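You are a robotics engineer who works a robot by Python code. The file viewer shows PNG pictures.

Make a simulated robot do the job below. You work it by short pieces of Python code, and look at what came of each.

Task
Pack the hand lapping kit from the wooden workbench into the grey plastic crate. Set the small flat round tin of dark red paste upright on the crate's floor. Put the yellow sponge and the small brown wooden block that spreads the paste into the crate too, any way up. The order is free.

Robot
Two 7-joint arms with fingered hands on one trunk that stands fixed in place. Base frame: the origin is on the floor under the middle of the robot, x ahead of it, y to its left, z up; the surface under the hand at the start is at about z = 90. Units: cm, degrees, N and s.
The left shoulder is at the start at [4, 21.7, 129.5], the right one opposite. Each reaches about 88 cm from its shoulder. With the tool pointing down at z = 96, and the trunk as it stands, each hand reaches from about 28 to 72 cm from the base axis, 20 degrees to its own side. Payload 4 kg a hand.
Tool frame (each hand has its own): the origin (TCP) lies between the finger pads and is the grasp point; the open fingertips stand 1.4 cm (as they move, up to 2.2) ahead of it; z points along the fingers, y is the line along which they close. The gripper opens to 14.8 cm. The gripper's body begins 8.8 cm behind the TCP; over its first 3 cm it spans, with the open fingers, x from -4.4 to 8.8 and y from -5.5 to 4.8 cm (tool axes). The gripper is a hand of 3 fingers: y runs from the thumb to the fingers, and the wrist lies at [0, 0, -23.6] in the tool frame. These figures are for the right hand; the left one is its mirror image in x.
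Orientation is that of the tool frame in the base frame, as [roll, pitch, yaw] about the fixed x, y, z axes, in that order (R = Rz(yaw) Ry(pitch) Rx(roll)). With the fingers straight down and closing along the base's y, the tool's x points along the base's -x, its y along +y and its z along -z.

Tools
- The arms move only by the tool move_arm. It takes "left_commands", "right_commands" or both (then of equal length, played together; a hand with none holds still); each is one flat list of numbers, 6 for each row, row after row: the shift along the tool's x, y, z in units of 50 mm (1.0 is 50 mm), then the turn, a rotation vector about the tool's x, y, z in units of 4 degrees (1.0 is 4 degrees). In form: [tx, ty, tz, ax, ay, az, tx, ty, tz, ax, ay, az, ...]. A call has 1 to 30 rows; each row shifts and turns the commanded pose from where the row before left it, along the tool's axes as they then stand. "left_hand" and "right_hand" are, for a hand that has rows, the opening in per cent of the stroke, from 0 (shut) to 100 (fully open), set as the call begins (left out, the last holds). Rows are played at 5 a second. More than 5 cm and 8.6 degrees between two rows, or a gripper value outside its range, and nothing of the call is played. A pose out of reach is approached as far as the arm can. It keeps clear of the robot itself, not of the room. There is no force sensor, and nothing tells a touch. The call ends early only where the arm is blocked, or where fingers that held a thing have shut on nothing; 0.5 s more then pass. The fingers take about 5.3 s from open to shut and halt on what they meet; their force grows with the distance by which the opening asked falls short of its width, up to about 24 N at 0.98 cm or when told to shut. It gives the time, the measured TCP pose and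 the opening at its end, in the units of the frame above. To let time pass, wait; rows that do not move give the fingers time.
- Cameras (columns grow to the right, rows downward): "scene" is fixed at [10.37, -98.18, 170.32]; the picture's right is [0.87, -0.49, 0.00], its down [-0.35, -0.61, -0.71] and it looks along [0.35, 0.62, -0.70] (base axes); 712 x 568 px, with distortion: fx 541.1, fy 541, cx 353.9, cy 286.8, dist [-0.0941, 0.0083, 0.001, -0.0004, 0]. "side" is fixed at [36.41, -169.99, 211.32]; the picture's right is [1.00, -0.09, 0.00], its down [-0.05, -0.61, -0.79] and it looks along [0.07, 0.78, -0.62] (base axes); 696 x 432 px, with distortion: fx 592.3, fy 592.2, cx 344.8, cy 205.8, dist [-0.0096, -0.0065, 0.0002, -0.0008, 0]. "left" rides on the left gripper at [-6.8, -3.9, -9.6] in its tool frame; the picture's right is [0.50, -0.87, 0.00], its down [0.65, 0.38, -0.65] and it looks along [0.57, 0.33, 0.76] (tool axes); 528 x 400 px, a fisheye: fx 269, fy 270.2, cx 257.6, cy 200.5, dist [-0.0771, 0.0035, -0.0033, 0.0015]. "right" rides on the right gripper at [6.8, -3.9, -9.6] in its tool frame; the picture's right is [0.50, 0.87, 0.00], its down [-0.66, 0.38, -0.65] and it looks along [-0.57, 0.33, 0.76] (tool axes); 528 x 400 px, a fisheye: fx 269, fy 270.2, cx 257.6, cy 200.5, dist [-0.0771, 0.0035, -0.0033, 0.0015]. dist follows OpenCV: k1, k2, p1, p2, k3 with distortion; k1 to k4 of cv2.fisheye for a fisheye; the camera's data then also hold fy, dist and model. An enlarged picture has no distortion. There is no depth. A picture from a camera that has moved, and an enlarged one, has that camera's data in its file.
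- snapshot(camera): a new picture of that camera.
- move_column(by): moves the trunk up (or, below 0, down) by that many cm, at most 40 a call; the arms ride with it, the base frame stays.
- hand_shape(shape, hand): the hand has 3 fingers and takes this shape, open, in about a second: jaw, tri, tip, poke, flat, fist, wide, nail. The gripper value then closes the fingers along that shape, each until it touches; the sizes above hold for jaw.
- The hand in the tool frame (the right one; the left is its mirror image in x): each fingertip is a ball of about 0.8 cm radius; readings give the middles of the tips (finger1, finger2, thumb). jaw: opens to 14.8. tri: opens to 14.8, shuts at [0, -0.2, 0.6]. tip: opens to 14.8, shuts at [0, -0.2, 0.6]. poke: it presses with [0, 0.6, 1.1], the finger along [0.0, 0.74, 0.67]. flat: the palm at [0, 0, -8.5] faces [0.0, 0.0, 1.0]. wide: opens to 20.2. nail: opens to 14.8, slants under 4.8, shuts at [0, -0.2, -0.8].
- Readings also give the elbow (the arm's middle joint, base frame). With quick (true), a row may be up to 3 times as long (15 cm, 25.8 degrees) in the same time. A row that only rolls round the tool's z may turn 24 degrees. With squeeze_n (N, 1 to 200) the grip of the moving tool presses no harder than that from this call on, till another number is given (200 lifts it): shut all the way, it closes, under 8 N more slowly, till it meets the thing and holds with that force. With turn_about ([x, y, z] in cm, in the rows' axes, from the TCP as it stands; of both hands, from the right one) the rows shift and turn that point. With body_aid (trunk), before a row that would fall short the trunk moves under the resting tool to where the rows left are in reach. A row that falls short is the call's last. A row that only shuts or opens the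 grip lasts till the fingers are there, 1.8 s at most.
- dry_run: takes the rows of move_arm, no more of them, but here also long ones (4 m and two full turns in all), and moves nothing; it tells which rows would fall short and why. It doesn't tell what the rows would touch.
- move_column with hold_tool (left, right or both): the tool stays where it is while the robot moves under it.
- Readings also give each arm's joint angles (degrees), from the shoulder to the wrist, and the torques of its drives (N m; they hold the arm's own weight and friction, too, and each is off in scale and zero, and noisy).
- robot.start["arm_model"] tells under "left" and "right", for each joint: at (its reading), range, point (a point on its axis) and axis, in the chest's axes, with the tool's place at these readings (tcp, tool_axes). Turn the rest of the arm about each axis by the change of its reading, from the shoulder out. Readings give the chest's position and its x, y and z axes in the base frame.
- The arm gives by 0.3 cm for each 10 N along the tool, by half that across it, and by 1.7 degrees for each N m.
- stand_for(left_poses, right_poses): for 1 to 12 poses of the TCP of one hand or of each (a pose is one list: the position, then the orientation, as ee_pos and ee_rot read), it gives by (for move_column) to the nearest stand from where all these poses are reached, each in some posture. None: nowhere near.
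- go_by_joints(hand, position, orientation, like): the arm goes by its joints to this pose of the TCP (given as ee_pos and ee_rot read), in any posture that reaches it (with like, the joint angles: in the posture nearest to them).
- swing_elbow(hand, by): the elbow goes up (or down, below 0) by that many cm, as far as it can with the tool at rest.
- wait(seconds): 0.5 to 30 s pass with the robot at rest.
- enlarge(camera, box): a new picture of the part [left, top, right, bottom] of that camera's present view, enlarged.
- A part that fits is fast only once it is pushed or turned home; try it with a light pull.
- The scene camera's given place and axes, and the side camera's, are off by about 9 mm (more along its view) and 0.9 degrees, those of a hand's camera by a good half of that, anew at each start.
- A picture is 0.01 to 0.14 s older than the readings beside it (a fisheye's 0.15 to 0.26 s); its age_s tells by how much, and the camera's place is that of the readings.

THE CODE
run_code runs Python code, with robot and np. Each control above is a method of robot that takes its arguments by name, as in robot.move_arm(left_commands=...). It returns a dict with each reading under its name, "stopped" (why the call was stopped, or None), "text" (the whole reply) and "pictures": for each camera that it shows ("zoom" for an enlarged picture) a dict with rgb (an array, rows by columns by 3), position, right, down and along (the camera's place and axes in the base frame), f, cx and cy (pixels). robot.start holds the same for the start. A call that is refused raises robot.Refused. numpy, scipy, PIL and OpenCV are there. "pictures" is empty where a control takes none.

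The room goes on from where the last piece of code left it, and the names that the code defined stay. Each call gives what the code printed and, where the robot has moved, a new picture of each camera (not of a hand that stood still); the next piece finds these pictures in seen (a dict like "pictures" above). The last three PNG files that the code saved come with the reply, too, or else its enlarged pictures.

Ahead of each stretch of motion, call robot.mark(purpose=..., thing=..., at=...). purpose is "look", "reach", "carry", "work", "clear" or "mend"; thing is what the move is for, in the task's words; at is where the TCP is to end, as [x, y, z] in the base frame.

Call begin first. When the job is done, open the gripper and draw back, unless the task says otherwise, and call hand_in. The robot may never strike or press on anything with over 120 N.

Request:
begin()

```text
The code runs in /workdir/runs/start0.
time_s: 0.0
left_ee_pos: [50.96, 1.99, 127.04]
left_ee_rot: [-179.9, 0.0, -179.8]
left_grip_width: 14.81
left_shape: jaw
left_fingertips: [[-7.17, 4.07, 0.66], [7.16, 4.09, 0.59], [-0.01, -8.22, 0.57]]
left_joint angles: [113.9, 11.5, -88.5, 76.1, -113.3, 126.4, -67.5]
left_joint torques: [22.82, 2.43, 1.97, -1.03, 0.03, 0.12, -0.11]
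left_elbow: [37.14, 25.99, 144.09]
right_ee_pos: [38.72, -33.1, 132.23]
right_ee_rot: [179.8, 0.1, 179.9]
right_grip_width: 14.79
right_shape: jaw
right_fingertips: [[7.14, 4.09, 0.65], [-7.17, 4.09, 0.56], [0.02, -8.18, 0.56]]
right_joint angles: [-20.8, 130.1, 43.1, 104.7, -88.3, 114.9, 90.5]
right_joint torques: [8.78, 9.07, 5.81, -3.51, -0.01, 0.0, -0.07]
right_elbow: [15.19, -48.15, 152.23]
trunk travel left (down, up): [-46.5, 4.1]
chest position: [0.58, -0.22, 129.38]
chest axes: [[1.0, 0.0, -0.0042], [0.0, 1.0, 0.0014], [0.0042, -0.0014, 1.0]]
at 0 s; pictures: scene, right, left, side
```

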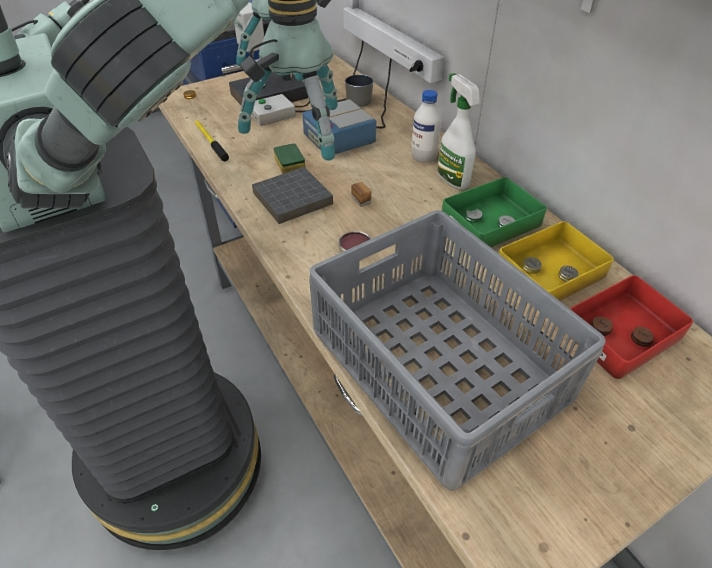

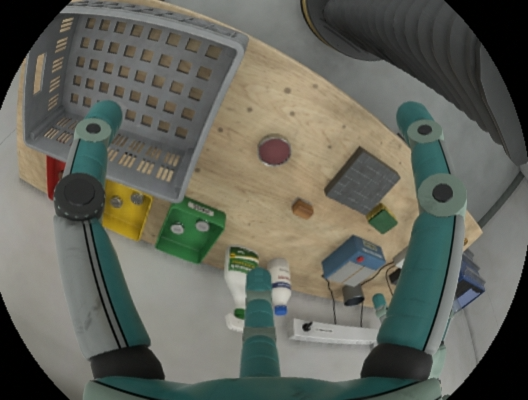

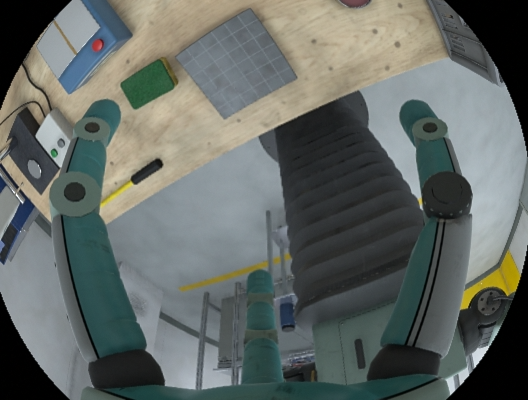

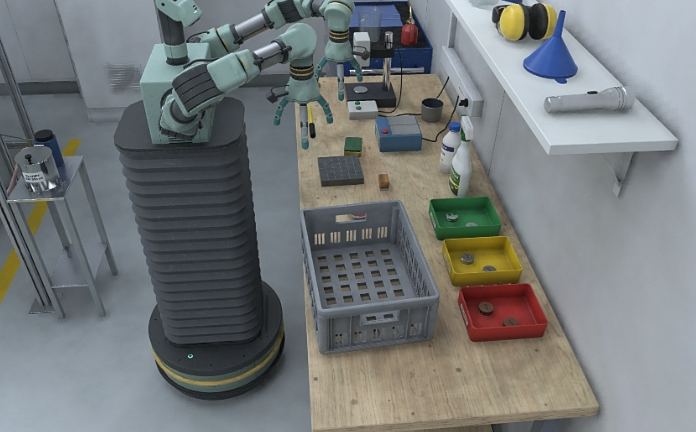

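```python
from PIL import Image
import cv2, json
S=robot.start
print(S.keys())
for k,v in S['pictures'].items():
    print(k,{a:(b if a!='rgb' else b.shape) for a,b in v.items()})
print(S['arm_model'])
z1=robot.enlarge(camera='scene',box=[240,130,400,270])
z2=robot.enlarge(camera='side',box=[300,120,420,230])
z3=robot.enlarge(camera='right',box=[240,120,410,250])
for z in (z1,z2,z3):
    print({a:(b if a!='rgb' else b.shape) for a,b in z['pictures']['zoom'].items()})
```

```text
dict_keys(['stopped', 'text', 'time_s', 'left_ee_pos', 'left_ee_rot', 'left_grip_width', 'left_shape', 'left_fingertips', 'left_joint angles', 'left_joint torques', 'left_elbow', 'right_ee_pos', 'right_ee_rot', 'right_grip_width', 'right_shape', 'right_fingertips', 'right_joint angles', 'right_joint torques', 'right_elbow', 'trunk travel left (down, up)', 'chest position', 'chest axes', 'pictures', 'arm_model'])
scene {'position': array([ 10.37, -98.18, 170.32]), 'right': array([ 0.8697, -0.4935,  0.    ]), 'down': array([-0.3461, -0.6099, -0.7129]), 'along': array([ 0.3518,  0.6201, -0.7012]), 'f': 541.1, 'cx': 353.9, 'cy': 286.8, 'fy': 541.0, 'dist': array([-0.0941,  0.0083,  0.001 , -0.0004,  0.    ]), 'model': 'radial', 'age_s': 0.108, 'rgb': (568, 712, 3)}
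right {'position': array([ 31.93, -37.15, 141.93]), 'right': array([-0.4983,  0.867 ,  0.0015]), 'down': array([0.6565, 0.3762, 0.6538]), 'along': array([ 0.5663,  0.3268, -0.7567]), 'f': 269.0, 'cx': 257.6, 'cy': 200.5, 'fy': 270.2, 'dist': array([-0.0771,  0.0035, -0.0033,  0.0015]), 'model': 'fisheye', 'age_s': 0.231, 'rgb': (400, 528, 3)}
left {'position': array([ 57.69,  -2.  , 136.56]), 'right': array([-4.987e-01, -8.668e-01, -6.000e-04]), 'down': array([-0.655 ,  0.3765,  0.6551]), 'along': array([-0.5676,  0.3271, -0.7556]), 'f': 269.0, 'cx': 257.6, 'cy': 200.5, 'fy': 270.2, 'dist': array([-0.0771,  0.0035, -0.0033,  0.0015]), 'model': 'fisheye', 'age_s': 0.201, 'rgb': (400, 528, 3)}
side {'position': array([  36.41, -169.99,  211.32]), 'right': array([ 0.9963, -0.0865,  0.    ]), 'down': array([-0.0533, -0.6136, -0.7878]), 'along': array([ 0.0682,  0.7848, -0.616 ]), 'f': 592.3, 'cx': 344.8, 'cy': 205.8, 'fy': 592.2, 'dist': array([-0.0096, -0.0065,  0.0002, -0.0008,  0.    ]), 'model': 'radial', 'age_s': 0.087, 'rgb': (432, 696, 3)}
{'left': {'at': [113.91, 11.46, -88.48, 76.13, -113.31, 126.39, -67.54], 'range': [[-66.0, 170.0], [-23.0, 147.0], [-147.0, 147.0], [2.0, 144.0], [-164.0, 164.0], [-164.0, 164.0], [-172.0, 172.0]], 'point': [[3.46, 14.82, 0.08], [3.46, 21.84, 0.07], [13.26, 24.02, 4.46], [36.64, 26.17, 15.02], [42.5, 19.43, 17.88], [49.68, 2.37, 21.66], [49.72, 2.36, 16.16]], 'axis': [[0.0, -1.0, 0.0014], [-0.409, 0.0013, 0.9125], [-0.8943, -0.1992, -0.4006], [0.4137, -0.0272, -0.91], [-0.3799, 0.9032, -0.1997], [0.3263, 0.8017, 0.5008], [-0.0076, 0.0023, 1.0]], 'slides': [False, False, False, False, False, False, False], 'tcp': [49.86, 2.31, -1.91], 'tool_axes': [[-1.0, -0.0009, -0.0076], [-0.0009, 1.0, -0.0023], [0.0076, -0.0023, -1.0]]}, 'right':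 {'at': [-20.84, 130.14, 43.14, 104.67, -88.27, 114.88, 90.46], 'range': [[-66.0, 170.0], [-23.0, 147.0], [-147.0, 147.0], [2.0, 144.0], [-164.0, 164.0], [-164.0, 164.0], [-172.0, 172.0]], 'point': [[3.46, -14.46, 0.12], [3.46, -21.47, 0.13], [5.95, -29.84, 6.75], [14.36, -48.04, 22.9], [22.62, -44.41, 25.47], [37.38, -32.7, 26.81], [37.42, -32.7, 21.31]], 'axis': [[0.0, -1.0, 0.0014], [-0.936, 0.0005, 0.3519], [0.2269, -0.7636, 0.6045], [-0.4437, 0.4715, 0.7621], [0.7812, 0.6202, 0.0712], [-0.0009, 0.8652, -0.5014], [0.0087, -0.0014, -1.0]], 'slides': [False, False, False, False, False, False, False], 'tcp': [37.58, -32.73, 3.25], 'tool_axes': [[-1.0, 0.002, -0.0087], [0.0021, 1.0, -0.0014], [0.0087, -0.0014, -1.0]]}}
{'position': array([ 10.37, -98.18, 170.32]), 'right': array([ 0.8697, -0.4935,  0.    ]), 'down': array([-0.3461, -0.6099, -0.7129]), 'along': array([ 0.3518,  0.6201, -0.7012]), 'f': 2173.9, 'cx': 494.1, 'cy': 638.1, 'age_s': 0.108, 'rgb': (571, 712, 3)}
{'position': array([  36.41, -169.99,  211.32]), 'right': array([ 0.9963, -0.0865,  0.    ]), 'down': array([-0.0533, -0.6136, -0.7878]), 'along': array([ 0.0682,  0.7848, -0.616 ]), 'f': 2336.8, 'cx': 287.7, 'cy': 338.6, 'age_s': 0.087, 'rgb': (434, 696, 3)}
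{'position': array([ 31.93, -37.15, 141.93]), 'right': array([-0.4983,  0.867 ,  0.0015]), 'down': array([0.6565, 0.3762, 0.6538]), 'along': array([ 0.5663,  0.3268, -0.7567]), 'f': 696.6, 'cx': 47.1, 'cy': 314.9, 'age_s': 0.231, 'rgb': (528, 528, 3)}
at 0 s; pictures: 002_zoom.png, 003_zoom.png, 004_zoom.png
```

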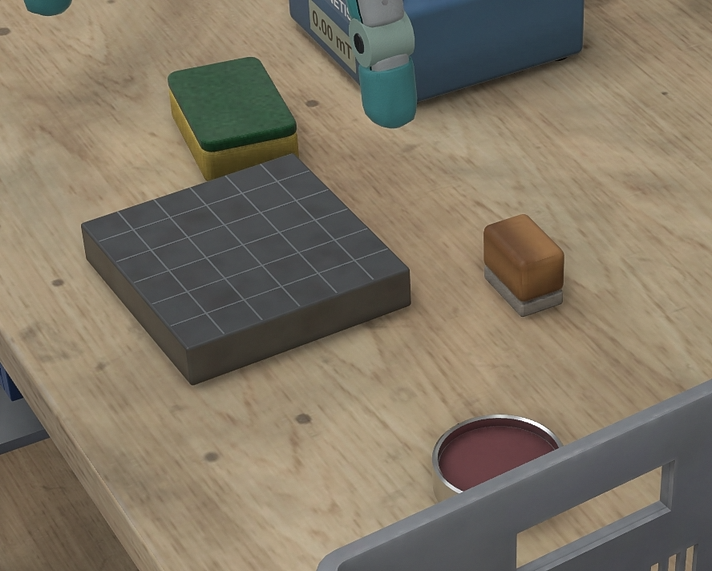

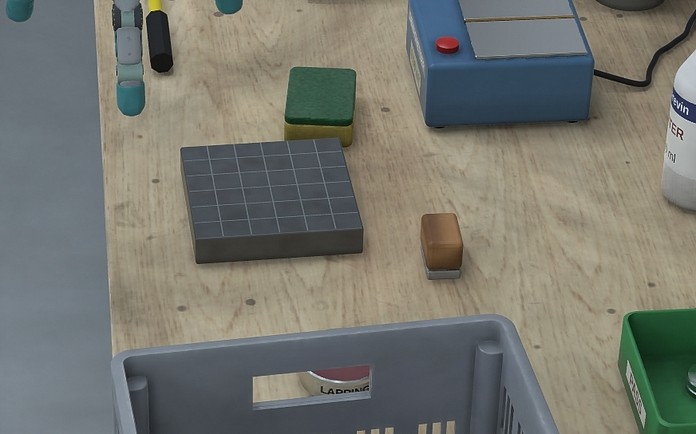

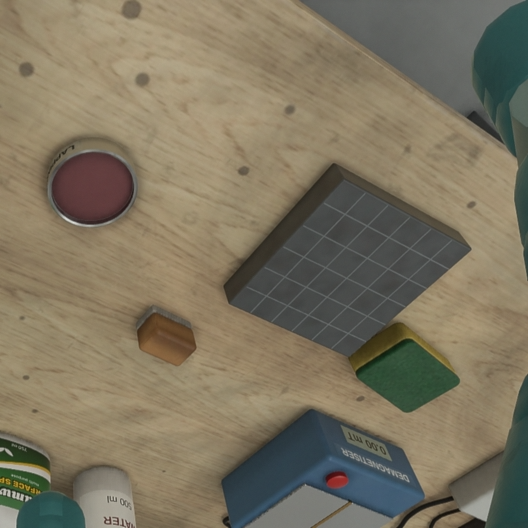

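```python
def Z(cam,box):
    return robot.enlarge(camera=cam,box=box)['pictures']['zoom']
P1,P2,P3=[z['pictures']['zoom'] for z in (z1,z2,z3)]
b1=Z('scene',[335,170,390,214])
b2=Z('side',[358,162,410,196])
b3=Z('right',[280,188,325,228])
```

```text
at 0 s; pictures: 005_zoom.png, 006_zoom.png, 007_zoom.png
```

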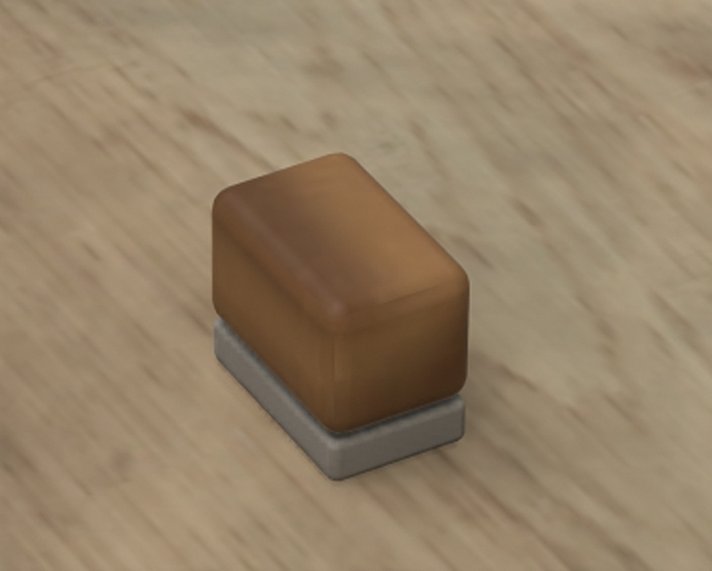

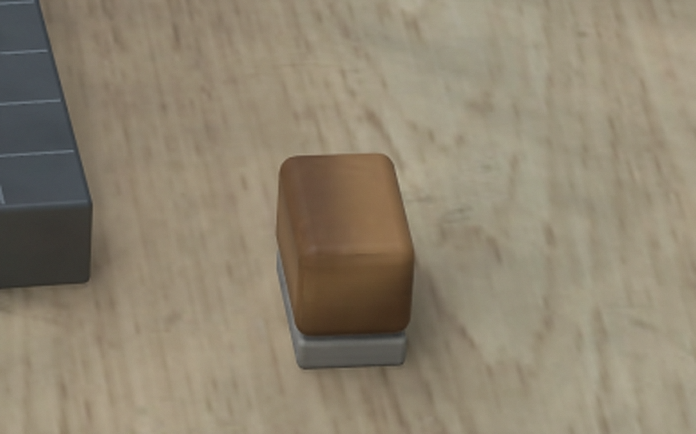

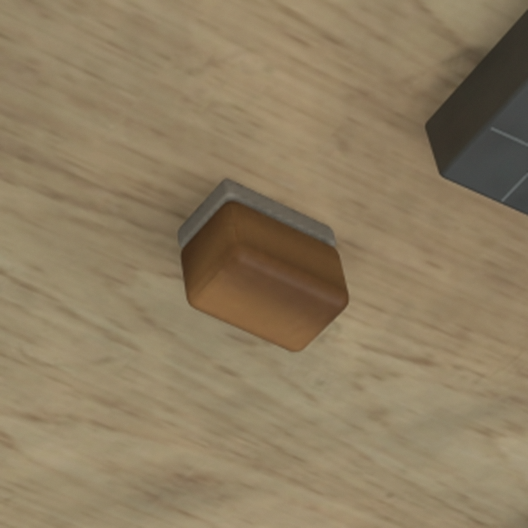

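```python
l1=Z('left',[105,0,310,135])
t1=Z('right',[250,126,300,176])
t2=Z('scene',[325,218,385,266])
```

```text
at 0 s; pictures: 008_zoom.png, 009_zoom.png, 010_zoom.png
```

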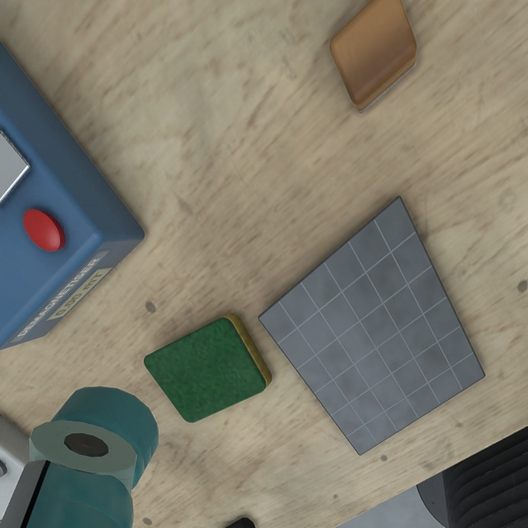

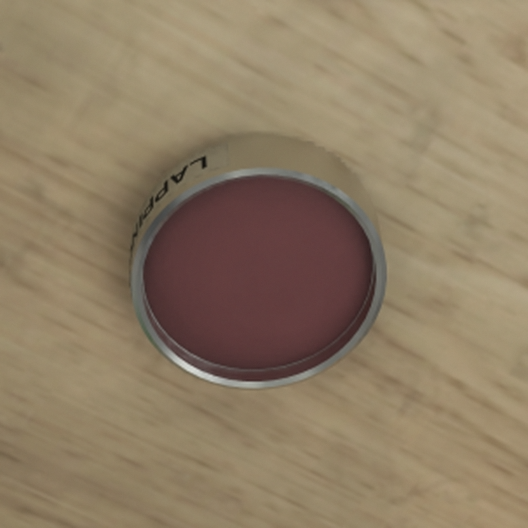

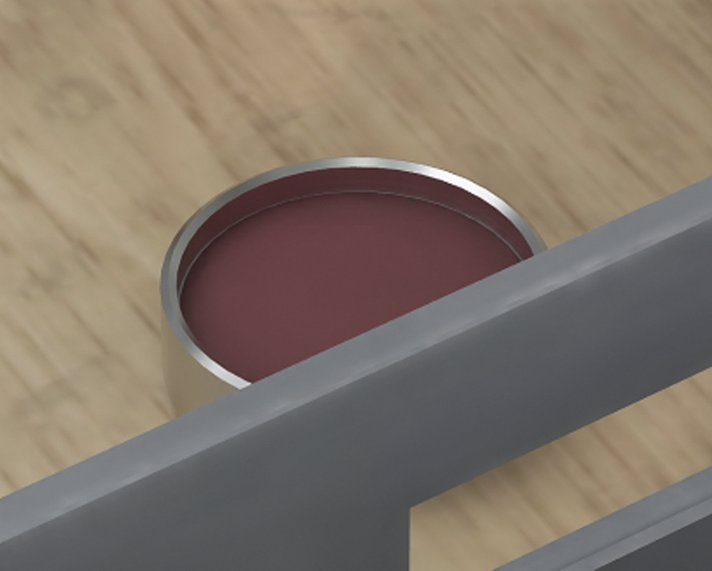

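```python
c1=Z('scene',[290,195,630,500])
c2=Z('side',[270,185,480,365])
c3=Z('right',[20,0,260,215])
```

```text
at 0 s; pictures: 011_zoom.png, 012_zoom.png, 013_zoom.png
```

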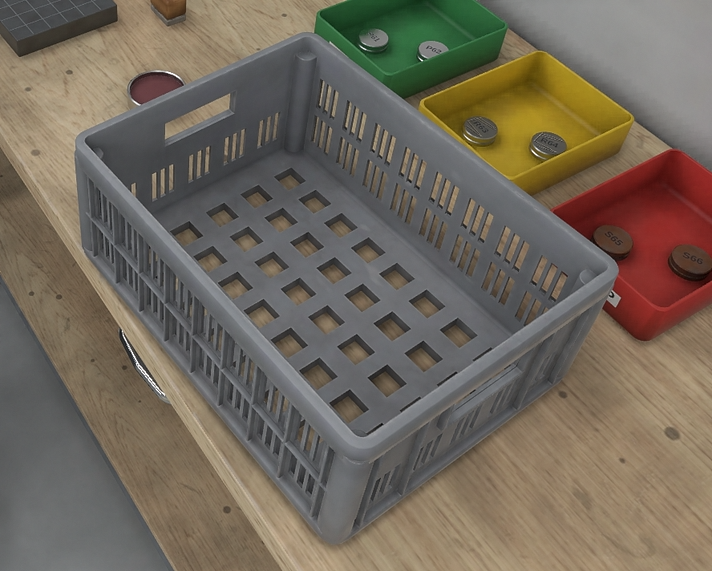

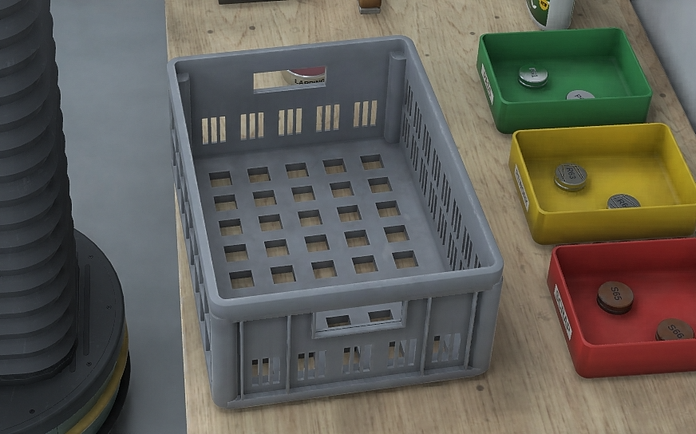

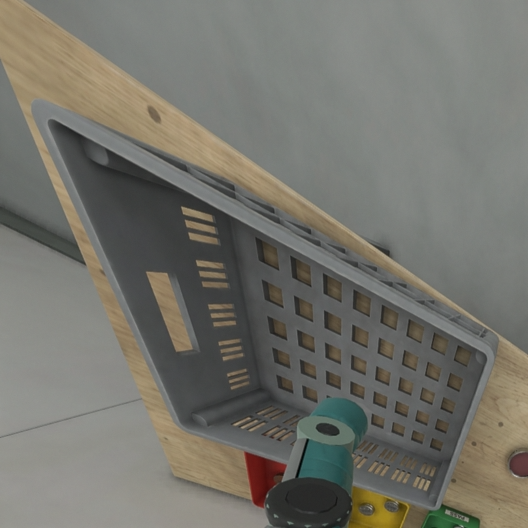

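```python
from scipy.spatial.transform import Rotation as Rot
from scipy.optimize import least_squares
np.set_printoptions(precision=2,suppress=True)
corr={k:np.zeros(6) for k in ('scene','side','right','left')}
def cam(P,name,cr=None):
    c=(cr or corr)[name]
    R=np.array([P['right'],P['down'],P['along']]).T
    return np.array(P['position'])+R@c[:3], R@Rot.from_rotvec(np.radians(c[3:])).as_matrix()
def ray(P,name,uv,cr=None):
    o,R=cam(P,name,cr)
    K=np.array([[P['f'],0,P['cx']],[0,P.get('fy',P['f']),P['cy']],[0,0,1.]])
    p=np.array(uv,float).reshape(1,1,2)
    if P.get('model')=='fisheye': n=cv2.fisheye.undistortPoints(p,K,np.array(P['dist'])).ravel()
    elif P.get('model')=='radial': n=cv2.undistortPoints(p,K,np.array(P['dist'])).ravel()
    else: n=np.array([(uv[0]-P['cx'])/P['f'],(uv[1]-P['cy'])/P['f']])
    d=R@np.array([n[0],n[1],1]); return o,d/np.linalg.norm(d)
def proj(P,name,X,cr=None):
    o,R=cam(P,name,cr)
    X=np.atleast_2d(X).astype(float); q=(X-o)@R
    K=np.array([[P['f'],0,P['cx']],[0,P.get('fy',P['f']),P['cy']],[0,0,1.]])
    if P.get('model')=='fisheye': return cv2.fisheye.projectPoints(q.reshape(-1,1,3),np.zeros(3),np.zeros(3),K,np.array(P['dist']))[0].reshape(-1,2)
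    if P.get('model')=='radial': return cv2.projectPoints(q,np.zeros(3),np.zeros(3),K,np.array(P['dist']))[0].reshape(-1,2)
    return q[:,:2]/q[:,2:]*P['f']+[P['cx'],P['cy']]
def onz(P,name,uv,z):
    o,d=ray(P,name,uv); return o+d*(z-o[2])/d[2]
def tri(obs,cr=None):
    A=np.zeros((3,3));b=np.zeros(3);rs=[]
    for P,n,uv in obs:
        o,d=ray(P,n,uv,cr);M=np.eye(3)-np.outer(d,d);A+=M;b+=M@o;rs.append((o,M))
    X=np.linalg.solve(A,b)
    return X,np.array([np.linalg.norm(M@(X-o)) for o,M in rs])
pts={
'A':[(P1,'scene',(81,225)),(P2,'side',(181,147)),(P3,'right',(471,248)),(l1,'left',(360,455))],
'B':[(P1,'scene',(295,153)),(P2,'side',(340,138)),(P3,'right',(348,357)),(l1,'left',(259,318))],
'C':[(P1,'scene',(410,267)),(P2,'side',(363,227)),(P3,'right',(229,303)),(l1,'left',(400,196))],
'D':[(P1,'scene',(189,348)),(P2,'side',(194,238)),(P3,'right',(344,178)),(l1,'left',(484,376))],
'Db':[(P1,'scene',(192,385)),(P2,'side',(196,263)),(P3,'right',(334,163))],
'Cb':[(P1,'scene',(410,303)),(P2,'side',(362,252)),(P3,'right',(224,287))],
'k1':[(P1,'scene',(303,419)),(P2,'side',(250,302)),(P3,'right',(243,171)),(l1,'left',(522,286))],
'k2':[(P1,'scene',(211,457)),(P2,'side',(181,308)),(P3,'right',(290,109))],
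'k3':[(P1,'scene',(57,283)),(P2,'side',(155,181)),(P3,'right',(471,204))],
'k4':[(P1,'scene',(311,103)),(P2,'side',(388,110)),(P3,'right',(360,398)),(l1,'left',(150,306))],
'btn':[(P2,'side',(447,43)),(P3,'right',(337,481)),(l1,'left',(42,230))],
}
for k,o in pts.items(): print(k,*tri(o))
names=list(corr)
def BA(pts,flat=()):
    keys=list(pts)
    X0=np.array([tri(pts[k])[0] for k in keys])
    def res(x):
        cr={n:x[6*i:6*i+6] for i,n in enumerate(names)}
        X=x[25:].reshape(-1,3); r=[]
        for k,Xk in zip(keys,X):
            for P,n,uv in pts[k]:
                r+=list((proj(P,n,Xk,cr)[0]-uv)/max(1.2,P['f']*0.0008))
            if k in flat: r.append((Xk[2]-x[24])/0.05)
        for n in names:
            s=1 if n in('scene','side') else 0.55
            r+=list(cr[n][:3]/(np.array([.45,.45,.7])*s))+list(cr[n][3:]/(0.52*s))
        return np.array(r)
    sol=least_squares(res,np.r_[np.concatenate([corr[n] for n in names]),90,X0.ravel()])
    for i,n in enumerate(names): corr[n]=sol.x[6*i:6*i+6]
    cov=np.linalg.inv(sol.jac.T@sol.jac)
    print('cost',sol.cost,'table z',sol.x[24],np.sqrt(np.diag(cov))[24:28]);print(corr)
    for k in keys: print(k,*tri(pts[k]))
BA(pts,flat=('Db','Cb','k1','k2','k3','k4'))
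```

```text
A [43.64 12.33 93.01] [1.72 1.86 0.51 0.55]
B [58.33 12.46 93.46] [1.79 2.01 0.48 0.61]
C [58.88 -2.   93.32] [1.76 1.91 0.43 0.58]
D [44.19 -2.29 92.99] [1.72 1.94 0.42 0.57]
Db [43.57 -4.33 92.3 ] [1.41 1.87 0.49]
Cb [57.93 -3.91 92.43] [1.58 1.89 0.34]
k1 [48.54 -8.23 90.25] [1.66 1.92 0.41 0.53]
k2 [ 42.04 -10.1   91.75] [1.42 1.84 0.45]
k3 [40.37  7.27 93.35] [1.4  1.87 0.58]
k4 [63.81 21.13 90.84] [1.91 2.01 0.63 0.75]
btn [69.38 20.34 97.42] [1.47 0.63 0.93]
cost 7.7610792299931735 table z 89.84193250910278 [0.38 0.28 0.36 0.4 ]
{'scene': array([-0.2 ,  0.15,  0.1 , -0.75,  0.08,  0.33]), 'side': array([ 0.18, -0.04,  0.04,  0.32,  0.44, -0.3 ]), 'right': array([-0.  ,  0.04, -0.15, -0.2 ,  0.15,  0.01]), 'left': array([-0.  , -0.04,  0.05, -0.02,  0.02,  0.04])}
A [44.03 12.61 92.63] [0.05 0.06 0.02 0.03]
B [58.9  13.07 92.71] [0.04 0.1  0.05 0.12]
C [59.38 -1.69 92.76] [0.04 0.06 0.06 0.03]
D [44.56 -2.1  92.65] [0.11 0.11 0.04 0.06]
Db [44.61 -1.91 89.83] [0.02 0.02 0.02]
Cb [59.5  -1.41 89.9 ] [0.03 0.06 0.07]
k1 [48.93 -8.05 89.86] [0.06 0.03 0.06 0.02]
k2 [42.9  -8.38 89.78] [0.01 0.02 0.01]
k3 [41.56 11.54 89.76] [0.05 0.03 0.02]
k4 [64.59 22.21 89.72] [0.16 0.15 0.07 0.06]
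btn [69.96 20.55 97.99] [0.07 0.05 0.06]
at 0 s; pictures: none, as the robot has not moved
```

```python
ZT=89.85
print('block bottom')
for uv in [(335,481),(465,437),(214,358)]: print(onz(b1,'scene',uv,ZT))
for uv in [(298,369),(406,365)]: print(onz(b2,'side',uv,ZT))
for uv in [(226,177),(177,233),(333,228)]: print(onz(b3,'right',uv,ZT))
print('block top')
for a,b,c in [((212,195),(281,156),(351,300)),((342,148),(391,152),(298,354)),((470,272),(415,250),(186,302)),((335,318),(300,255),(240,250))]:
    print(*tri([(b1,'scene',a),(b2,'side',b),(b3,'right',c)]))
print('sponge top')
for a,b,c,d in [((165,72),(289,67),(461,380),(189,425)),((256,55),(357,68),(407,414),(142,359)),((299,128),(355,120),(353,372),(226,315)),((203,146),(284,119),(409,338),(268,385))]:
    print(*tri([(P1,'scene',a),(P2,'side',b),(P3,'right',c),(l1,'left',d)]))
print('sponge bottom', onz(P3,'right',(400,321),ZT),onz(P2,'side',(353,145),ZT),onz(l1,'left',(273,378),ZT),onz(l1,'left',(233,312),ZT))
# tin rim
e1=[(131,285),(140,240),(180,192),(260,168),(330,184),(372,222),(387,272),(370,325),(320,372),(250,389),(190,375),(148,335)]
e2=[(161,290),(175,240),(230,188),(300,163),(360,157),(440,168),(505,203),(546,248),(178,345),(230,392)]
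def r(x):
    o=[]
    for P,n,e in((t1,'right',e1),(t2,'scene',e2)):
        for uv in e: o.append(np.linalg.norm(onz(P,n,uv,x[2])[:2]-x[:2])-x[3])
    return o
s=least_squares(r,[55,-20,92,3]);print('tin',s.x,np.std(s.fun));TIN=s.x
print('tin bottom', np.linalg.norm(onz(t1,'right',(265,132),ZT)[:2]-TIN[:2]))
print('crate rim')
for a,b,c in [((72,137),(166,59),(499,332)),((308,30),(408,34),(449,515)),((625,265),(507,277),(180,432)),((355,455),(211,311),(28,97))]:
    print(*tri([(c1,'scene',a),(c2,'side',b),(c3,'right',c)]))
print('crate floor hole', *tri([(c1,'scene',(289,179)),(c2,'side',(372,161)),(c3,'right',(437,443))]))
print('crate floor hole', *tri([(c1,'scene',(256,196)),(c2,'side',(334,165)),(c3,'right',(442,425))]))
print('crate floor hole', *tri([(c1,'scene',(221,214)),(c2,'side',(297,170)),(c3,'right',(448,405))]))
print('demag', onz(l1,'left',(145,235),ZT+.3), onz(P2,'side',(428,127),ZT+.3), *tri([(P2,'side',(424,78)),(P3,'right',(325,463)),(l1,'left',(98,243))]))
```

```text
block bottom
[64.76 -5.98 89.85]
[67.63 -6.03 89.85]
[64.72 -1.39 89.85]
[64.68 -6.02 89.85]
[67.64 -6.06 89.85]
[64.77 -6.02 89.85]
[67.76 -6.   89.85]
[64.81 -1.33 89.85]
block top
[64.67 -1.46 93.73] [0.02 0.01 0.01]
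[67.69 -1.35 93.65] [0.07 0.03 0.04]
[67.6  -6.19 93.74] [0.05 0.06 0.07]
[64.58 -6.19 93.82] [0.03 0.06 0.05]
sponge top
[55.4  25.52 93.07] [0.16 0.1  0.19 0.08]
[61.76 24.53 93.16] [0.07 0.12 0.04 0.05]
[60.43 15.39 92.82] [0.04 0.31 0.28 0.05]
[54.07 16.21 92.96] [0.16 0.07 0.08 0.21]
sponge bottom [54.23 16.83 89.85] [60.61 16.05 89.85] [54.27 16.51 89.85] [60.41 15.82 89.85]
tin [ 55.77 -18.86  91.98   3.72] 0.05565954431676575
tin bottom 3.640772291169726
crate rim
[ 35.84 -36.69 107.49] [0.51 0.73 1.19]
[ 67.05 -31.27 105.23] [0.58 0.54 0.53]
[ 69.74 -73.07 106.6 ] [0.35 0.54 0.37]
[ 39.78 -75.53 106.65] [0.42 0.25 0.4 ]
crate floor hole [ 61.46 -38.8   91.03] [0.02 0.23 0.22]
crate floor hole [ 56.66 -39.25  91.21] [0.03 0.15 0.13]
crate floor hole [ 51.97 -39.59  91.11] [0.14 0.15 0.09]
demag [68.03 18.05 90.15] [68.1  18.19 90.15] [68.04 17.99 96.77] [1.07 0.99 0.49]
at 0 s; pictures: none, as the robot has not moved
```

```python
R0=np.diag([-1.,1,-1])
def ori(yaw,lean=0,az=0):
    # tool down, spun by yaw about base z, then fingers leaned toward azimuth az
    a=np.radians(az); ax=np.array([np.sin(a),-np.cos(a),0])
    return Rot.from_rotvec(ax*np.radians(lean)).as_matrix()@Rot.from_euler('z',yaw,degrees=True).as_matrix()@R0
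def eul(R): return Rot.from_matrix(R).as_euler('xyz',degrees=True)
def pose(p,R): return [float(v) for v in list(p)+list(eul(R))]
print(ori(0,10,0)[:,2])
r=robot.stand_for(right_poses=[pose([55.8,-18.9,92.3],ori(0))]);print(r)
for yaw in (52,-68):
  for az in (38,50,65,82):
    for lean in (8,10,12,14,16,18,20,24):
        R=ori(yaw,lean,az); p=np.array([58,21.3,92])-1.4*R[:,2]
        r=robot.stand_for(right_poses=[pose(p,R)])
        if r.get('by') is not None:
            print(yaw,az,lean,r['text']);break
    else: print(yaw,az,'none',r['text'])
for lean in (0,2,4,6,8):
    R=ori(0,lean,16); p=np.array([66.2,-4.2,92])-1.4*R[:,2]
    print('block',lean,robot.stand_for(right_poses=[pose(p,R)])['text'])
```

```text
[ 0.17  0.   -0.98]
{'stopped': None, 'text': 'by: -10.0', 'by': -10.0, 'pictures': {}}
52 38 20 by: -10.0
52 50 20 by: -10.0
52 65 24 by: -10.0
52 82 none by: None
-68 38 20 by: -10.0
-68 50 20 by: -10.0
-68 65 24 by: -10.0
-68 82 none by: None
block 0 by: None
block 2 by: None
block 4 by: None
block 6 by: None
block 8 by: -10.0
at 0 s; pictures: scene, side
```

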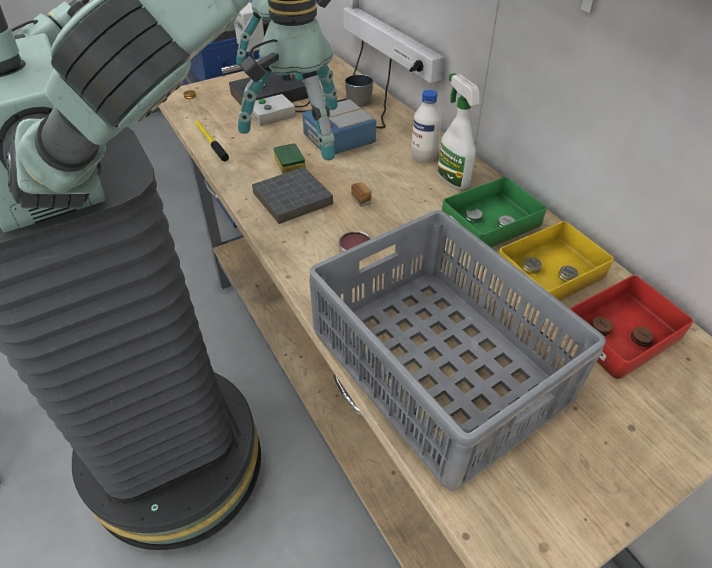

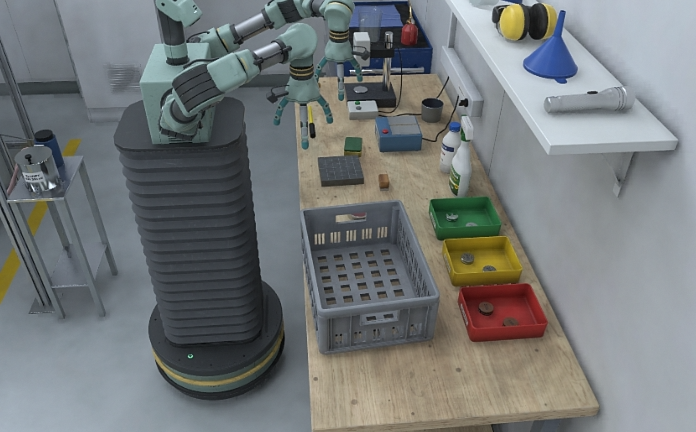

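```python
AM=S['arm_model']
def fk(side,q,chest=None,full=False):
    m=AM[side]; T=np.eye(4); P=[]
    for i in range(7):
        p=np.array(m['point'][i]);a=np.array(m['axis'][i]);a=a/np.linalg.norm(a)
        P.append(T[:3,:3]@p+T[:3,3])
        R=Rot.from_rotvec(a*np.radians(q[i]-m['at'][i])).as_matrix()
        Ti=np.eye(4);Ti[:3,:3]=R;Ti[:3,3]=p-R@p;T=T@Ti
    p=T[:3,:3]@np.array(m['tcp'])+T[:3,3]; R=T[:3,:3]@np.array(m['tool_axes']).T
    C=np.array(S['chest axes']).T; c=np.array(S['chest position'] if chest is None else chest)
    if full: return C@p+c,C@R,np.array(P)@C.T+c
    return C@p+c,C@R
print(fk('right',S['right_joint angles']))
def ik(side,p,R,q0,dz=0,margin=2):
    rg=np.array(AM[side]['range']);c=np.array(S['chest position'])+[0,0,dz]
    def r(q):
        a,b=fk(side,q,c)
        return np.r_[a-p,np.degrees(Rot.from_matrix(b@R.T).as_rotvec())*.5,(q-q0)*0.001]
    s=least_squares(r,np.clip(q0,rg[:,0]+margin+.1,rg[:,1]-margin-.1),bounds=(rg[:,0]+margin,rg[:,1]-margin))
    return s.x,np.linalg.norm(s.fun[:6])
q0=np.array(S['right_joint angles'])
print('tin',*ik('right',np.array([55.8,-18.9,92.3]),ori(0),q0,-12))
rng=np.random.default_rng(0)
for lean in (12,14,16,18):
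    R=ori(52,lean,38); p=np.array([58,21.3,92])-1.4*R[:,2]
    for qq in ([90,-10,0,30,0,90,0],[90,-10,0,30,-90,90,90],[90,-10,90,30,-90,120,90],[-60,140,90,30,-90,120,90]):
        print(lean,*ik('right',p,R,np.array(qq,float),-13))
def rel(p0,Ra,p1,Rb):
    return list(Ra.T@(np.array(p1)-p0)/5)+list(np.degrees(Rot.from_matrix(Ra.T@Rb).as_rotvec())/4)
def cur(st,side): return np.array(st[side+'_ee_pos']),Rot.from_euler('xyz',st[side+'_ee_rot'],degrees=True).as_matrix()
p0,Ra=cur(S,'right')
print(robot.dry_run(right_commands=[float(v) for v in rel(p0,Ra,[55.8,-18.9,100],ori(0))+[0,0,1.5,0,0,0]])['text'])
```

```text
(array([ 38.16, -32.98, 132.42]), array([[-1.,  0.,  0.],
       [ 0.,  1., -0.],
       [-0., -0., -1.]]))
tin [-64.   145.    48.2   97.89 -89.36  66.68 122.41] 5.21140876442225
12 [ 65.01 -21.   -42.68  61.91 162.   131.29  44.78] 4.5778886553197005
12 [  89.79  -21.    -89.92   39.98 -122.84   92.78   71.76] 1.0142834602901152
12 [ 89.79 -21.   145.     4.    29.58  96.01  22.77] 16.1546440659542
12 [ -64.    145.     63.07  118.2  -100.16   41.22  110.1 ] 30.080444266149257
14 [ 64.27 -21.   -42.61  62.94 162.   129.69  45.9 ] 4.085252637695148
14 [  89.62  -21.    -89.88   40.48 -123.3    91.41   72.99] 0.383082265341023
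14 [ 89.63 -21.   145.     4.    30.72  94.46  22.72] 16.078689321386545
14 [ -64.    145.     62.82  118.53 -101.76   40.2   111.61] 29.69457136555544
16 [ 63.53 -21.   -42.56  63.96 162.   128.07  47.  ] 3.5964842419749004
16 [  85.08  -20.44  -79.23   43.01 -138.24   96.53   71.44] 0.00017444591024141467
16 [ 89.45 -21.   145.     4.    31.88  92.9   22.65] 16.026824175258085
16 [ -64.    145.     62.55  118.86 -103.46   39.2   113.2 ] 29.321268720764394
18 [ 62.77 -21.   -42.51  64.95 162.   126.41  48.1 ] 3.111691092011278
18 [  84.46  -18.32  -79.62   48.06 -139.03   95.1    75.02] 0.00020900501640299564
18 [ 89.25 -21.   145.     4.    33.06  91.32  22.53] 15.998831324947272
18 [ -64.    145.     62.28  119.19 -105.25   38.23  114.88] 28.961039895884078
right hand would fall short: row 1, 2 (row 1: joint 1, 2 at its end (1 is at the shoulder); short by 7.5 cm and 0.0 degrees; another posture of the arm reaches the last pose; with body_aid the robot looks for a place from which the rows are in reach)
right fingertips at the last pose, as now bent (base frame): [[48.5, -14.8, 91.9], [62.7, -14.8, 91.9], [55.6, -27.1, 92.0]]
at 0 s; pictures: scene, side
```

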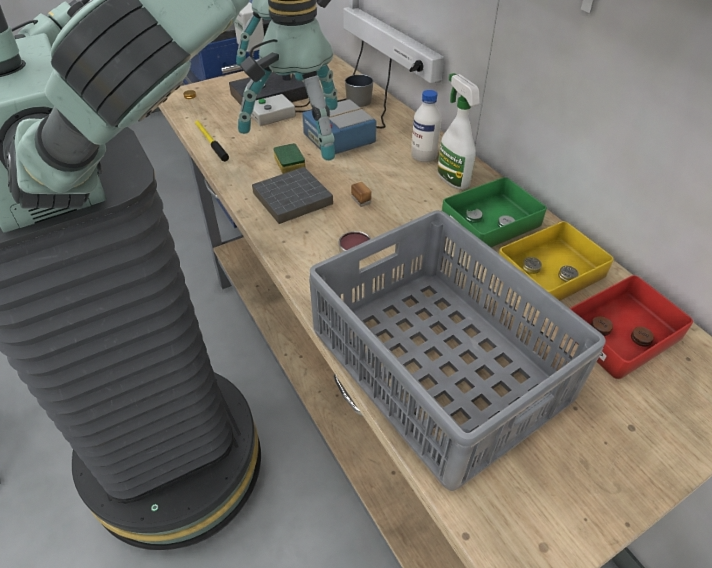

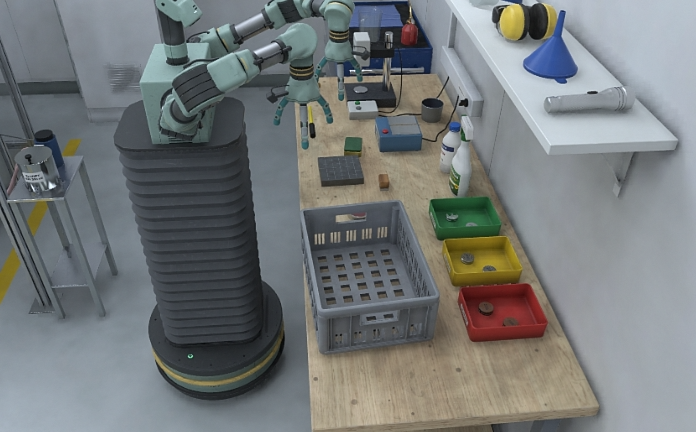

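```python
h1=Z('side',[255,0,455,160])
h2=Z('scene',[200,0,400,170])
# crate: fit rectangle to outer rim edges
E={'x-':[(c1,'scene',(80,158)),(c1,'scene',(200,297)),(c1,'scene',(335,447)),(c2,'side',(168,75)),(c2,'side',(207,295))],
   'y+':[(c1,'scene',(90,128)),(c1,'scene',(295,35)),(c2,'side',(180,57)),(c2,'side',(395,35)),(t2,'scene',(0,497)),(t2,'scene',(712,180))],
   'x+':[(c1,'scene',(325,39)),(c1,'scene',(610,255)),(c2,'side',(413,45)),(c2,'side',(501,258))],
   'y-':[(c1,'scene',(375,451)),(c1,'scene',(610,279)),(c2,'side',(230,309)),(c2,'side',(490,277))]}
def r(x):
    cx,cy,a,w,l,z=x;u=np.array([np.cos(np.radians(a)),np.sin(np.radians(a))]);v=np.array([-u[1],u[0]]);o=[]
    for k,L in E.items():
        for P,n,uv in L:
            d=onz(P,n,uv,z)[:2]-[cx,cy]
            o.append({'x-':d@u+w/2,'x+':d@u-w/2,'y-':d@v+l/2,'y+':d@v-l/2}[k])
    return o
s=least_squares(r,[53,-54,5,30,40,106]);print(s.x,s.fun);CR=s.x
for az in (50,55,60,65,70):
  for lean in np.arange(12,22,.5):
    R=ori(52,lean,az); p=np.array([58,21.3,92])-1.4*R[:,2]
    q,e=ik('right',p,R,np.array([90,-10,-90,40,-120,90,70.]),-13)
    if e<.01: print(az,lean,q);break
for nm,p,R in [('pre',[55.8,-18.9,103],ori(0)),('tin',[55.8,-18.9,92.3],ori(0)),('up',[55,-25,113],ori(0)),('over',[51,-56,112],ori(0)),('in',[51,-59,93.5],ori(0)),('block',[66,-4.2,93.5],ori(0,6,16))]:
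    q,e=ik('right',np.array(p),R,np.array([100,20,-100,70,-100,100,20.]),-12)
    print(nm,q,e,fk('right',q,np.array(S['chest position'])+[0,0,-12],True)[2][3])
```

```text
[ 52.95 -54.11   4.64  30.63  40.48 106.2 ] [ 0.02 -0.37 -0.37  0.4   0.33 -0.01 -0.04 -0.03  0.15  0.03 -0.1   0.24
  0.23 -0.29 -0.18 -0.17  0.24 -0.03 -0.04]
50 15.0 [  89.41  -20.49  -89.5    39.11 -119.88   89.64   71.49]
55 15.0 [  89.19  -20.48  -88.86   37.98 -118.98   89.74   70.09]
60 15.0 [  89.01  -20.69  -88.25   36.39 -118.03   90.02   68.37]
65 15.5 [  88.71  -20.39  -87.49   35.83 -117.22   89.91   67.33]
70 16.0 [  88.45  -20.34  -86.74   34.68 -116.3    90.02   65.85]
pre [ 104.01   31.7   -97.06   82.49 -114.96  112.26  103.55] 0.00037352937859372646 [ 35.8  -38.34 125.01]
tin [  90.92   32.71  -94.58   84.84 -121.46  103.92  109.46] 0.00041798641417757035 [ 36.4  -38.91 117.74]
up [ 117.56   35.33 -103.12   76.39 -111.12  121.94   88.  ] 0.0002935031280287235 [ 32.28 -40.42 131.43]
over [ 124.49   53.68 -121.42   50.13 -117.34  125.39   38.39] 0.00010677732727817513 [ 24.46 -49.6  129.6 ]
in [  98.76   61.34 -108.35   54.86 -111.59  100.88   51.12] 0.00017775334685151437 [ 23.98 -52.37 119.58]
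block [  92.5     3.08  -98.9    44.22 -113.63   96.19  101.82] 0.0003129737541278542 [ 40.66 -20.68 118.6 ]
at 0 s; pictures: 083_zoom.png, 084_zoom.png
```

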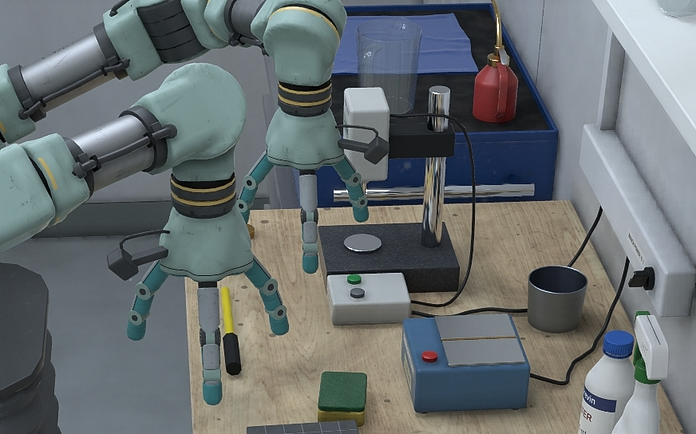

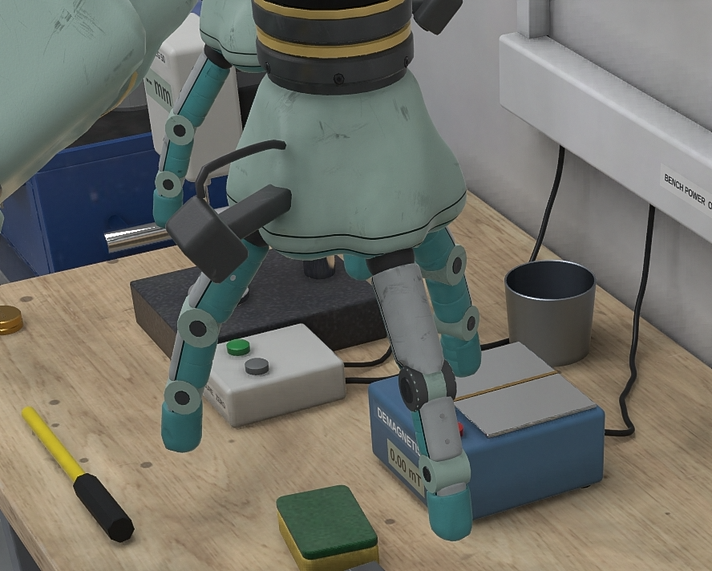

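```python
from scipy.spatial.transform import Slerp
def path(p0,Ra,wps,vmax=3.6,wmax=6.0,blend=5.0,n=None):
    """wps: list of (pos,R). Rounded corners, eased speed. Returns poses."""
    P=[np.array(p0,float)]+[np.array(w[0],float) for w in wps]; Rs=[Ra]+[w[1] for w in wps]
    seg=[max(np.linalg.norm(P[i+1]-P[i]),np.degrees(Rot.from_matrix(Rs[i].T@Rs[i+1]).magnitude())*vmax/wmax,1e-3) for i in range(len(wps))]
    s=np.r_[0,np.cumsum(seg)]; sl=Slerp(s,Rot.from_matrix(np.array(Rs))); P=np.array(P)
    lin=lambda t:np.array([np.interp(t,s,P[:,k]) for k in range(3)])
    def pos(t):
        for i in range(1,len(P)-1):
            b=min(blend,seg[i-1]/2,seg[i]/2)
            if abs(t-s[i])<b:
                u=(t-s[i]+b)/(2*b); return (1-u)**2*lin(s[i]-b)+2*u*(1-u)*P[i]+u*u*lin(s[i]+b)
        return lin(t)
    n=n or int(np.ceil(s[-1]/vmax))+3
    k=np.arange(n); v=np.minimum(1,np.minimum((k+.7)/3.5,(n-k-.5)/3.5)); t=np.cumsum(v)/v.sum()*s[-1]
    return [(pos(x),sl(min(x,s[-1])).as_matrix()) for x in t]
def rows(p0,Ra,poses):
    out=[]
    for p,R in poses: out+=rel(p0,Ra,p,R); p0,Ra=p,R
    return [float(v) for v in out]
ST=S
def show(r,side='right'):
    global ST; ST=r
    print('t',r['time_s'],'stopped',r['stopped'])
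    for k in ('ee_pos','ee_rot','grip_width','fingertips','joint angles','joint torques','elbow'): print(' ',k,r[side+'_'+k])
    print('  chest',r['chest position'])
def plan(wps,side='right',**kw):
    p0,Ra=cur(ST,side); return rows(p0,Ra,path(p0,Ra,wps,**kw))
L=plan([([40,40,128],ori(0))],'left')
d=robot.dry_run(left_commands=L)['text'];print(d)
if 'short' not in d:
    robot.mark(purpose='clear',thing='left hand out of the way to the sponge and block',at=[40,40,128])
    show(robot.move_arm(left_commands=L),'left')
    q,e=ik('right',np.array([55.8,-18.9,116]),ori(0),np.array([104,31,-97,82,-115,112,103.]),0);print(q,e)
    robot.mark(purpose='reach',thing='tin of dark red paste',at=[55.8,-18.9,116])
    show(robot.go_by_joints(hand='right',position=[55.8,-18.9,116],orientation=[180,0,180],like=[float(v) for v in q]))
```

```text
every row is in reach
left fingertips at the last pose, as now bent (base frame): [[47.0, 44.2, 127.5], [32.8, 44.3, 127.5], [39.9, 31.9, 127.5]]
t 4.1 stopped None
  ee_pos [39.88, 40.17, 128.14]
  ee_rot [-179.9, -0.1, -179.9]
  grip_width 14.81
  fingertips [[-7.17, 4.07, 0.66], [7.16, 4.09, 0.59], [-0.01, -8.22, 0.57]]
  joint angles [135.6, 65.1, -108.3, 101.8, -120.8, 140.1, -106.5]
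  joint torques [13.72, -6.53, 1.79, -0.7, 0.0, 0.21, -0.13]
  elbow [17.0, 53.45, 141.82]
  chest [0.4, 0.07, 129.38]
[ 105.12   31.48  -97.17   81.93 -114.59  113.25  102.71] 4.416550527529736e-06
t 10.0 stopped None
  ee_pos [55.74, -18.84, 115.92]
  ee_rot [179.8, 0.1, 180.0]
  grip_width 14.77
  fingertips [[7.14, 4.09, 0.65], [-7.17, 4.09, 0.56], [0.02, -8.18, 0.56]]
  joint angles [105.0, 32.3, -96.2, 83.5, -115.2, 113.9, 103.3]
  joint torques [17.36, -0.78, 6.95, -0.48, -0.01, 0.12, 0.03]
  elbow [35.44, -38.43, 137.72]
  chest [0.53, 0.19, 129.29]
at 10 s; pictures: scene, right, left, side
```

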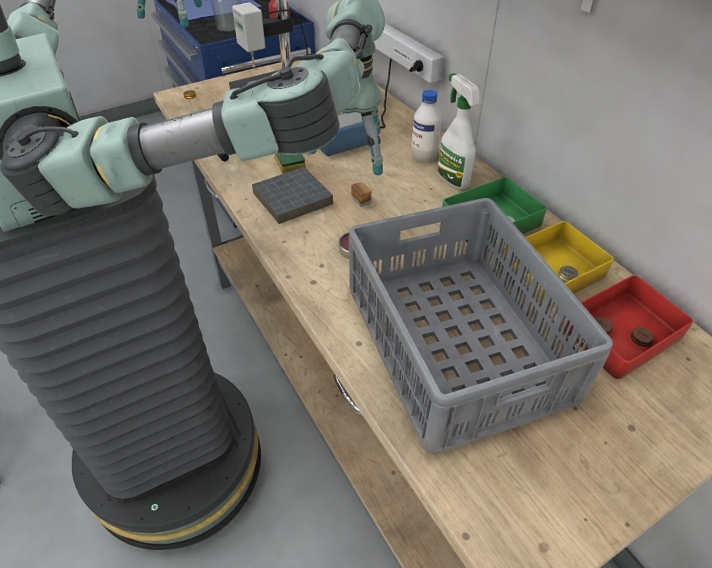

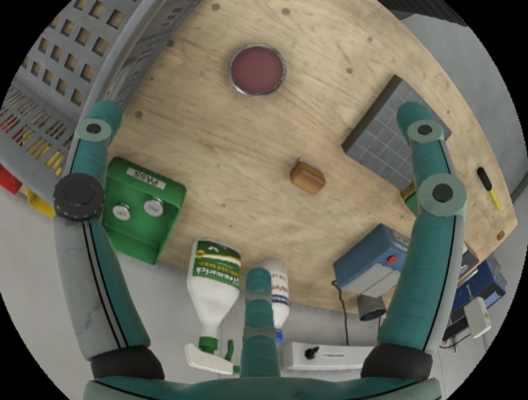

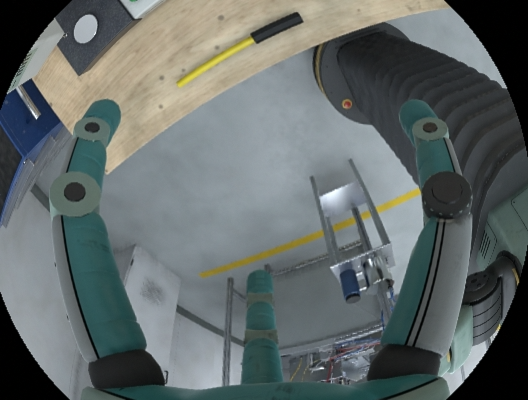

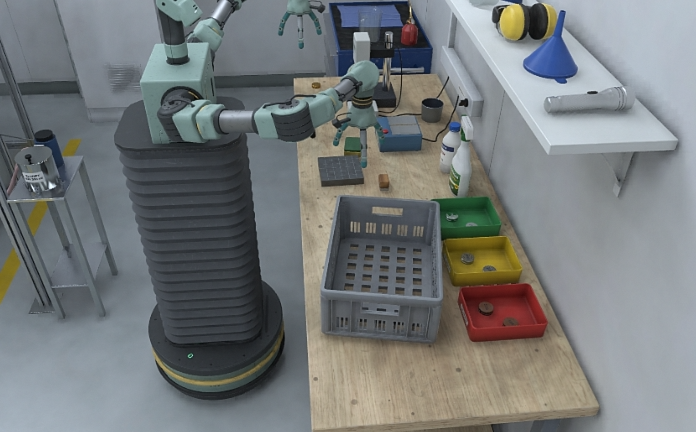

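```python
S1=dict(seen)
qa=np.array(S['right_joint angles']);qb=np.array(ST['right_joint angles'])
for u in np.linspace(0,1,11):
    p,R,P=fk('right',qa+(qb-qa)*u,None,True);print(round(u,1),p,R[:,2],'elbow',P[3])
c1b=Z('scene',[290,195,630,500])
c2b=Z('side',[270,185,480,365])
Image.fromarray(c1b['rgb']).save('a.png');Image.fromarray(c2b['rgb']).save('b.png')
Image.fromarray(((c1['rgb'].astype(int)+c1b['rgb'])//2).astype(np.uint8)).save('c.png')
print(ST['text'])
```

```text
0.0 [ 38.16 -32.98 132.42] [ 0. -0. -1.] elbow [ 15.01 -48.31 152.14]
0.1 [ 36.74 -40.71 131.74] [ 0.08  0.1  -0.99] elbow [  9.47 -52.48 148.59]
0.2 [ 35.36 -46.08 128.53] [ 0.13  0.21 -0.97] elbow [  5.91 -55.62 143.2 ]
0.3 [ 35.24 -48.4  123.62] [ 0.16  0.34 -0.93] elbow [  4.92 -57.56 136.92]
0.4 [ 36.89 -47.53 118.35] [ 0.15  0.46 -0.88] elbow [  6.62 -58.22 130.88]
0.5 [ 39.99 -43.84 114.  ] [ 0.1   0.54 -0.83] elbow [ 10.68 -57.58 126.13]
0.6 [ 43.74 -38.2  111.35] [ 0.03  0.58 -0.81] elbow [ 16.37 -55.69 123.53]
0.7 [ 47.3  -31.79 110.49] [-0.06  0.55 -0.84] elbow [ 22.71 -52.67 123.54]
0.8 [ 50.29 -25.84 111.13] [-0.11  0.43 -0.89] elbow [ 28.61 -48.69 126.19]
0.9 [ 52.82 -21.36 112.99] [-0.09  0.25 -0.96] elbow [ 33.11 -43.96 131.1 ]
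1.0 [ 55.3  -18.98 116.24] [ 0.  0. -1.] elbow [ 35.49 -38.68 137.56]
time_s: 10.0
left_ee_pos: [39.84, 40.3, 128.12]
left_ee_rot: [-179.9, -0.1, -179.9]
left_grip_width: 14.81
left_shape: jaw
left_fingertips: [[-7.17, 4.07, 0.66], [7.16, 4.09, 0.59], [-0.01, -8.22, 0.57]]
left_joint angles: [136.1, 65.2, -108.6, 101.9, -120.6, 140.1, -106.4]
left_joint torques: [13.15, -7.03, 1.93, -1.1, 0.05, 0.15, -0.08]
left_elbow: [16.98, 53.68, 141.74]
right_ee_pos: [55.74, -18.84, 115.92]
right_ee_rot: [179.8, 0.1, 180.0]
right_grip_width: 14.77
right_shape: jaw
right_fingertips: [[7.14, 4.09, 0.65], [-7.17, 4.09, 0.56], [0.02, -8.18, 0.56]]
right_joint angles: [105.0, 32.3, -96.2, 83.5, -115.2, 113.9, 103.3]
right_joint torques: [17.36, -0.78, 6.95, -0.48, -0.01, 0.12, 0.03]
right_elbow: [35.44, -38.43, 137.72]
trunk travel left (down, up): [-46.5, 4.1]
chest position: [0.53, 0.19, 129.29]
chest axes: [[1.0, 0.0, -0.0043], [0.0, 1.0, -0.0009], [0.0043, 0.0009, 1.0]]
at 10 s; pictures: a.png, b.png, c.png
```

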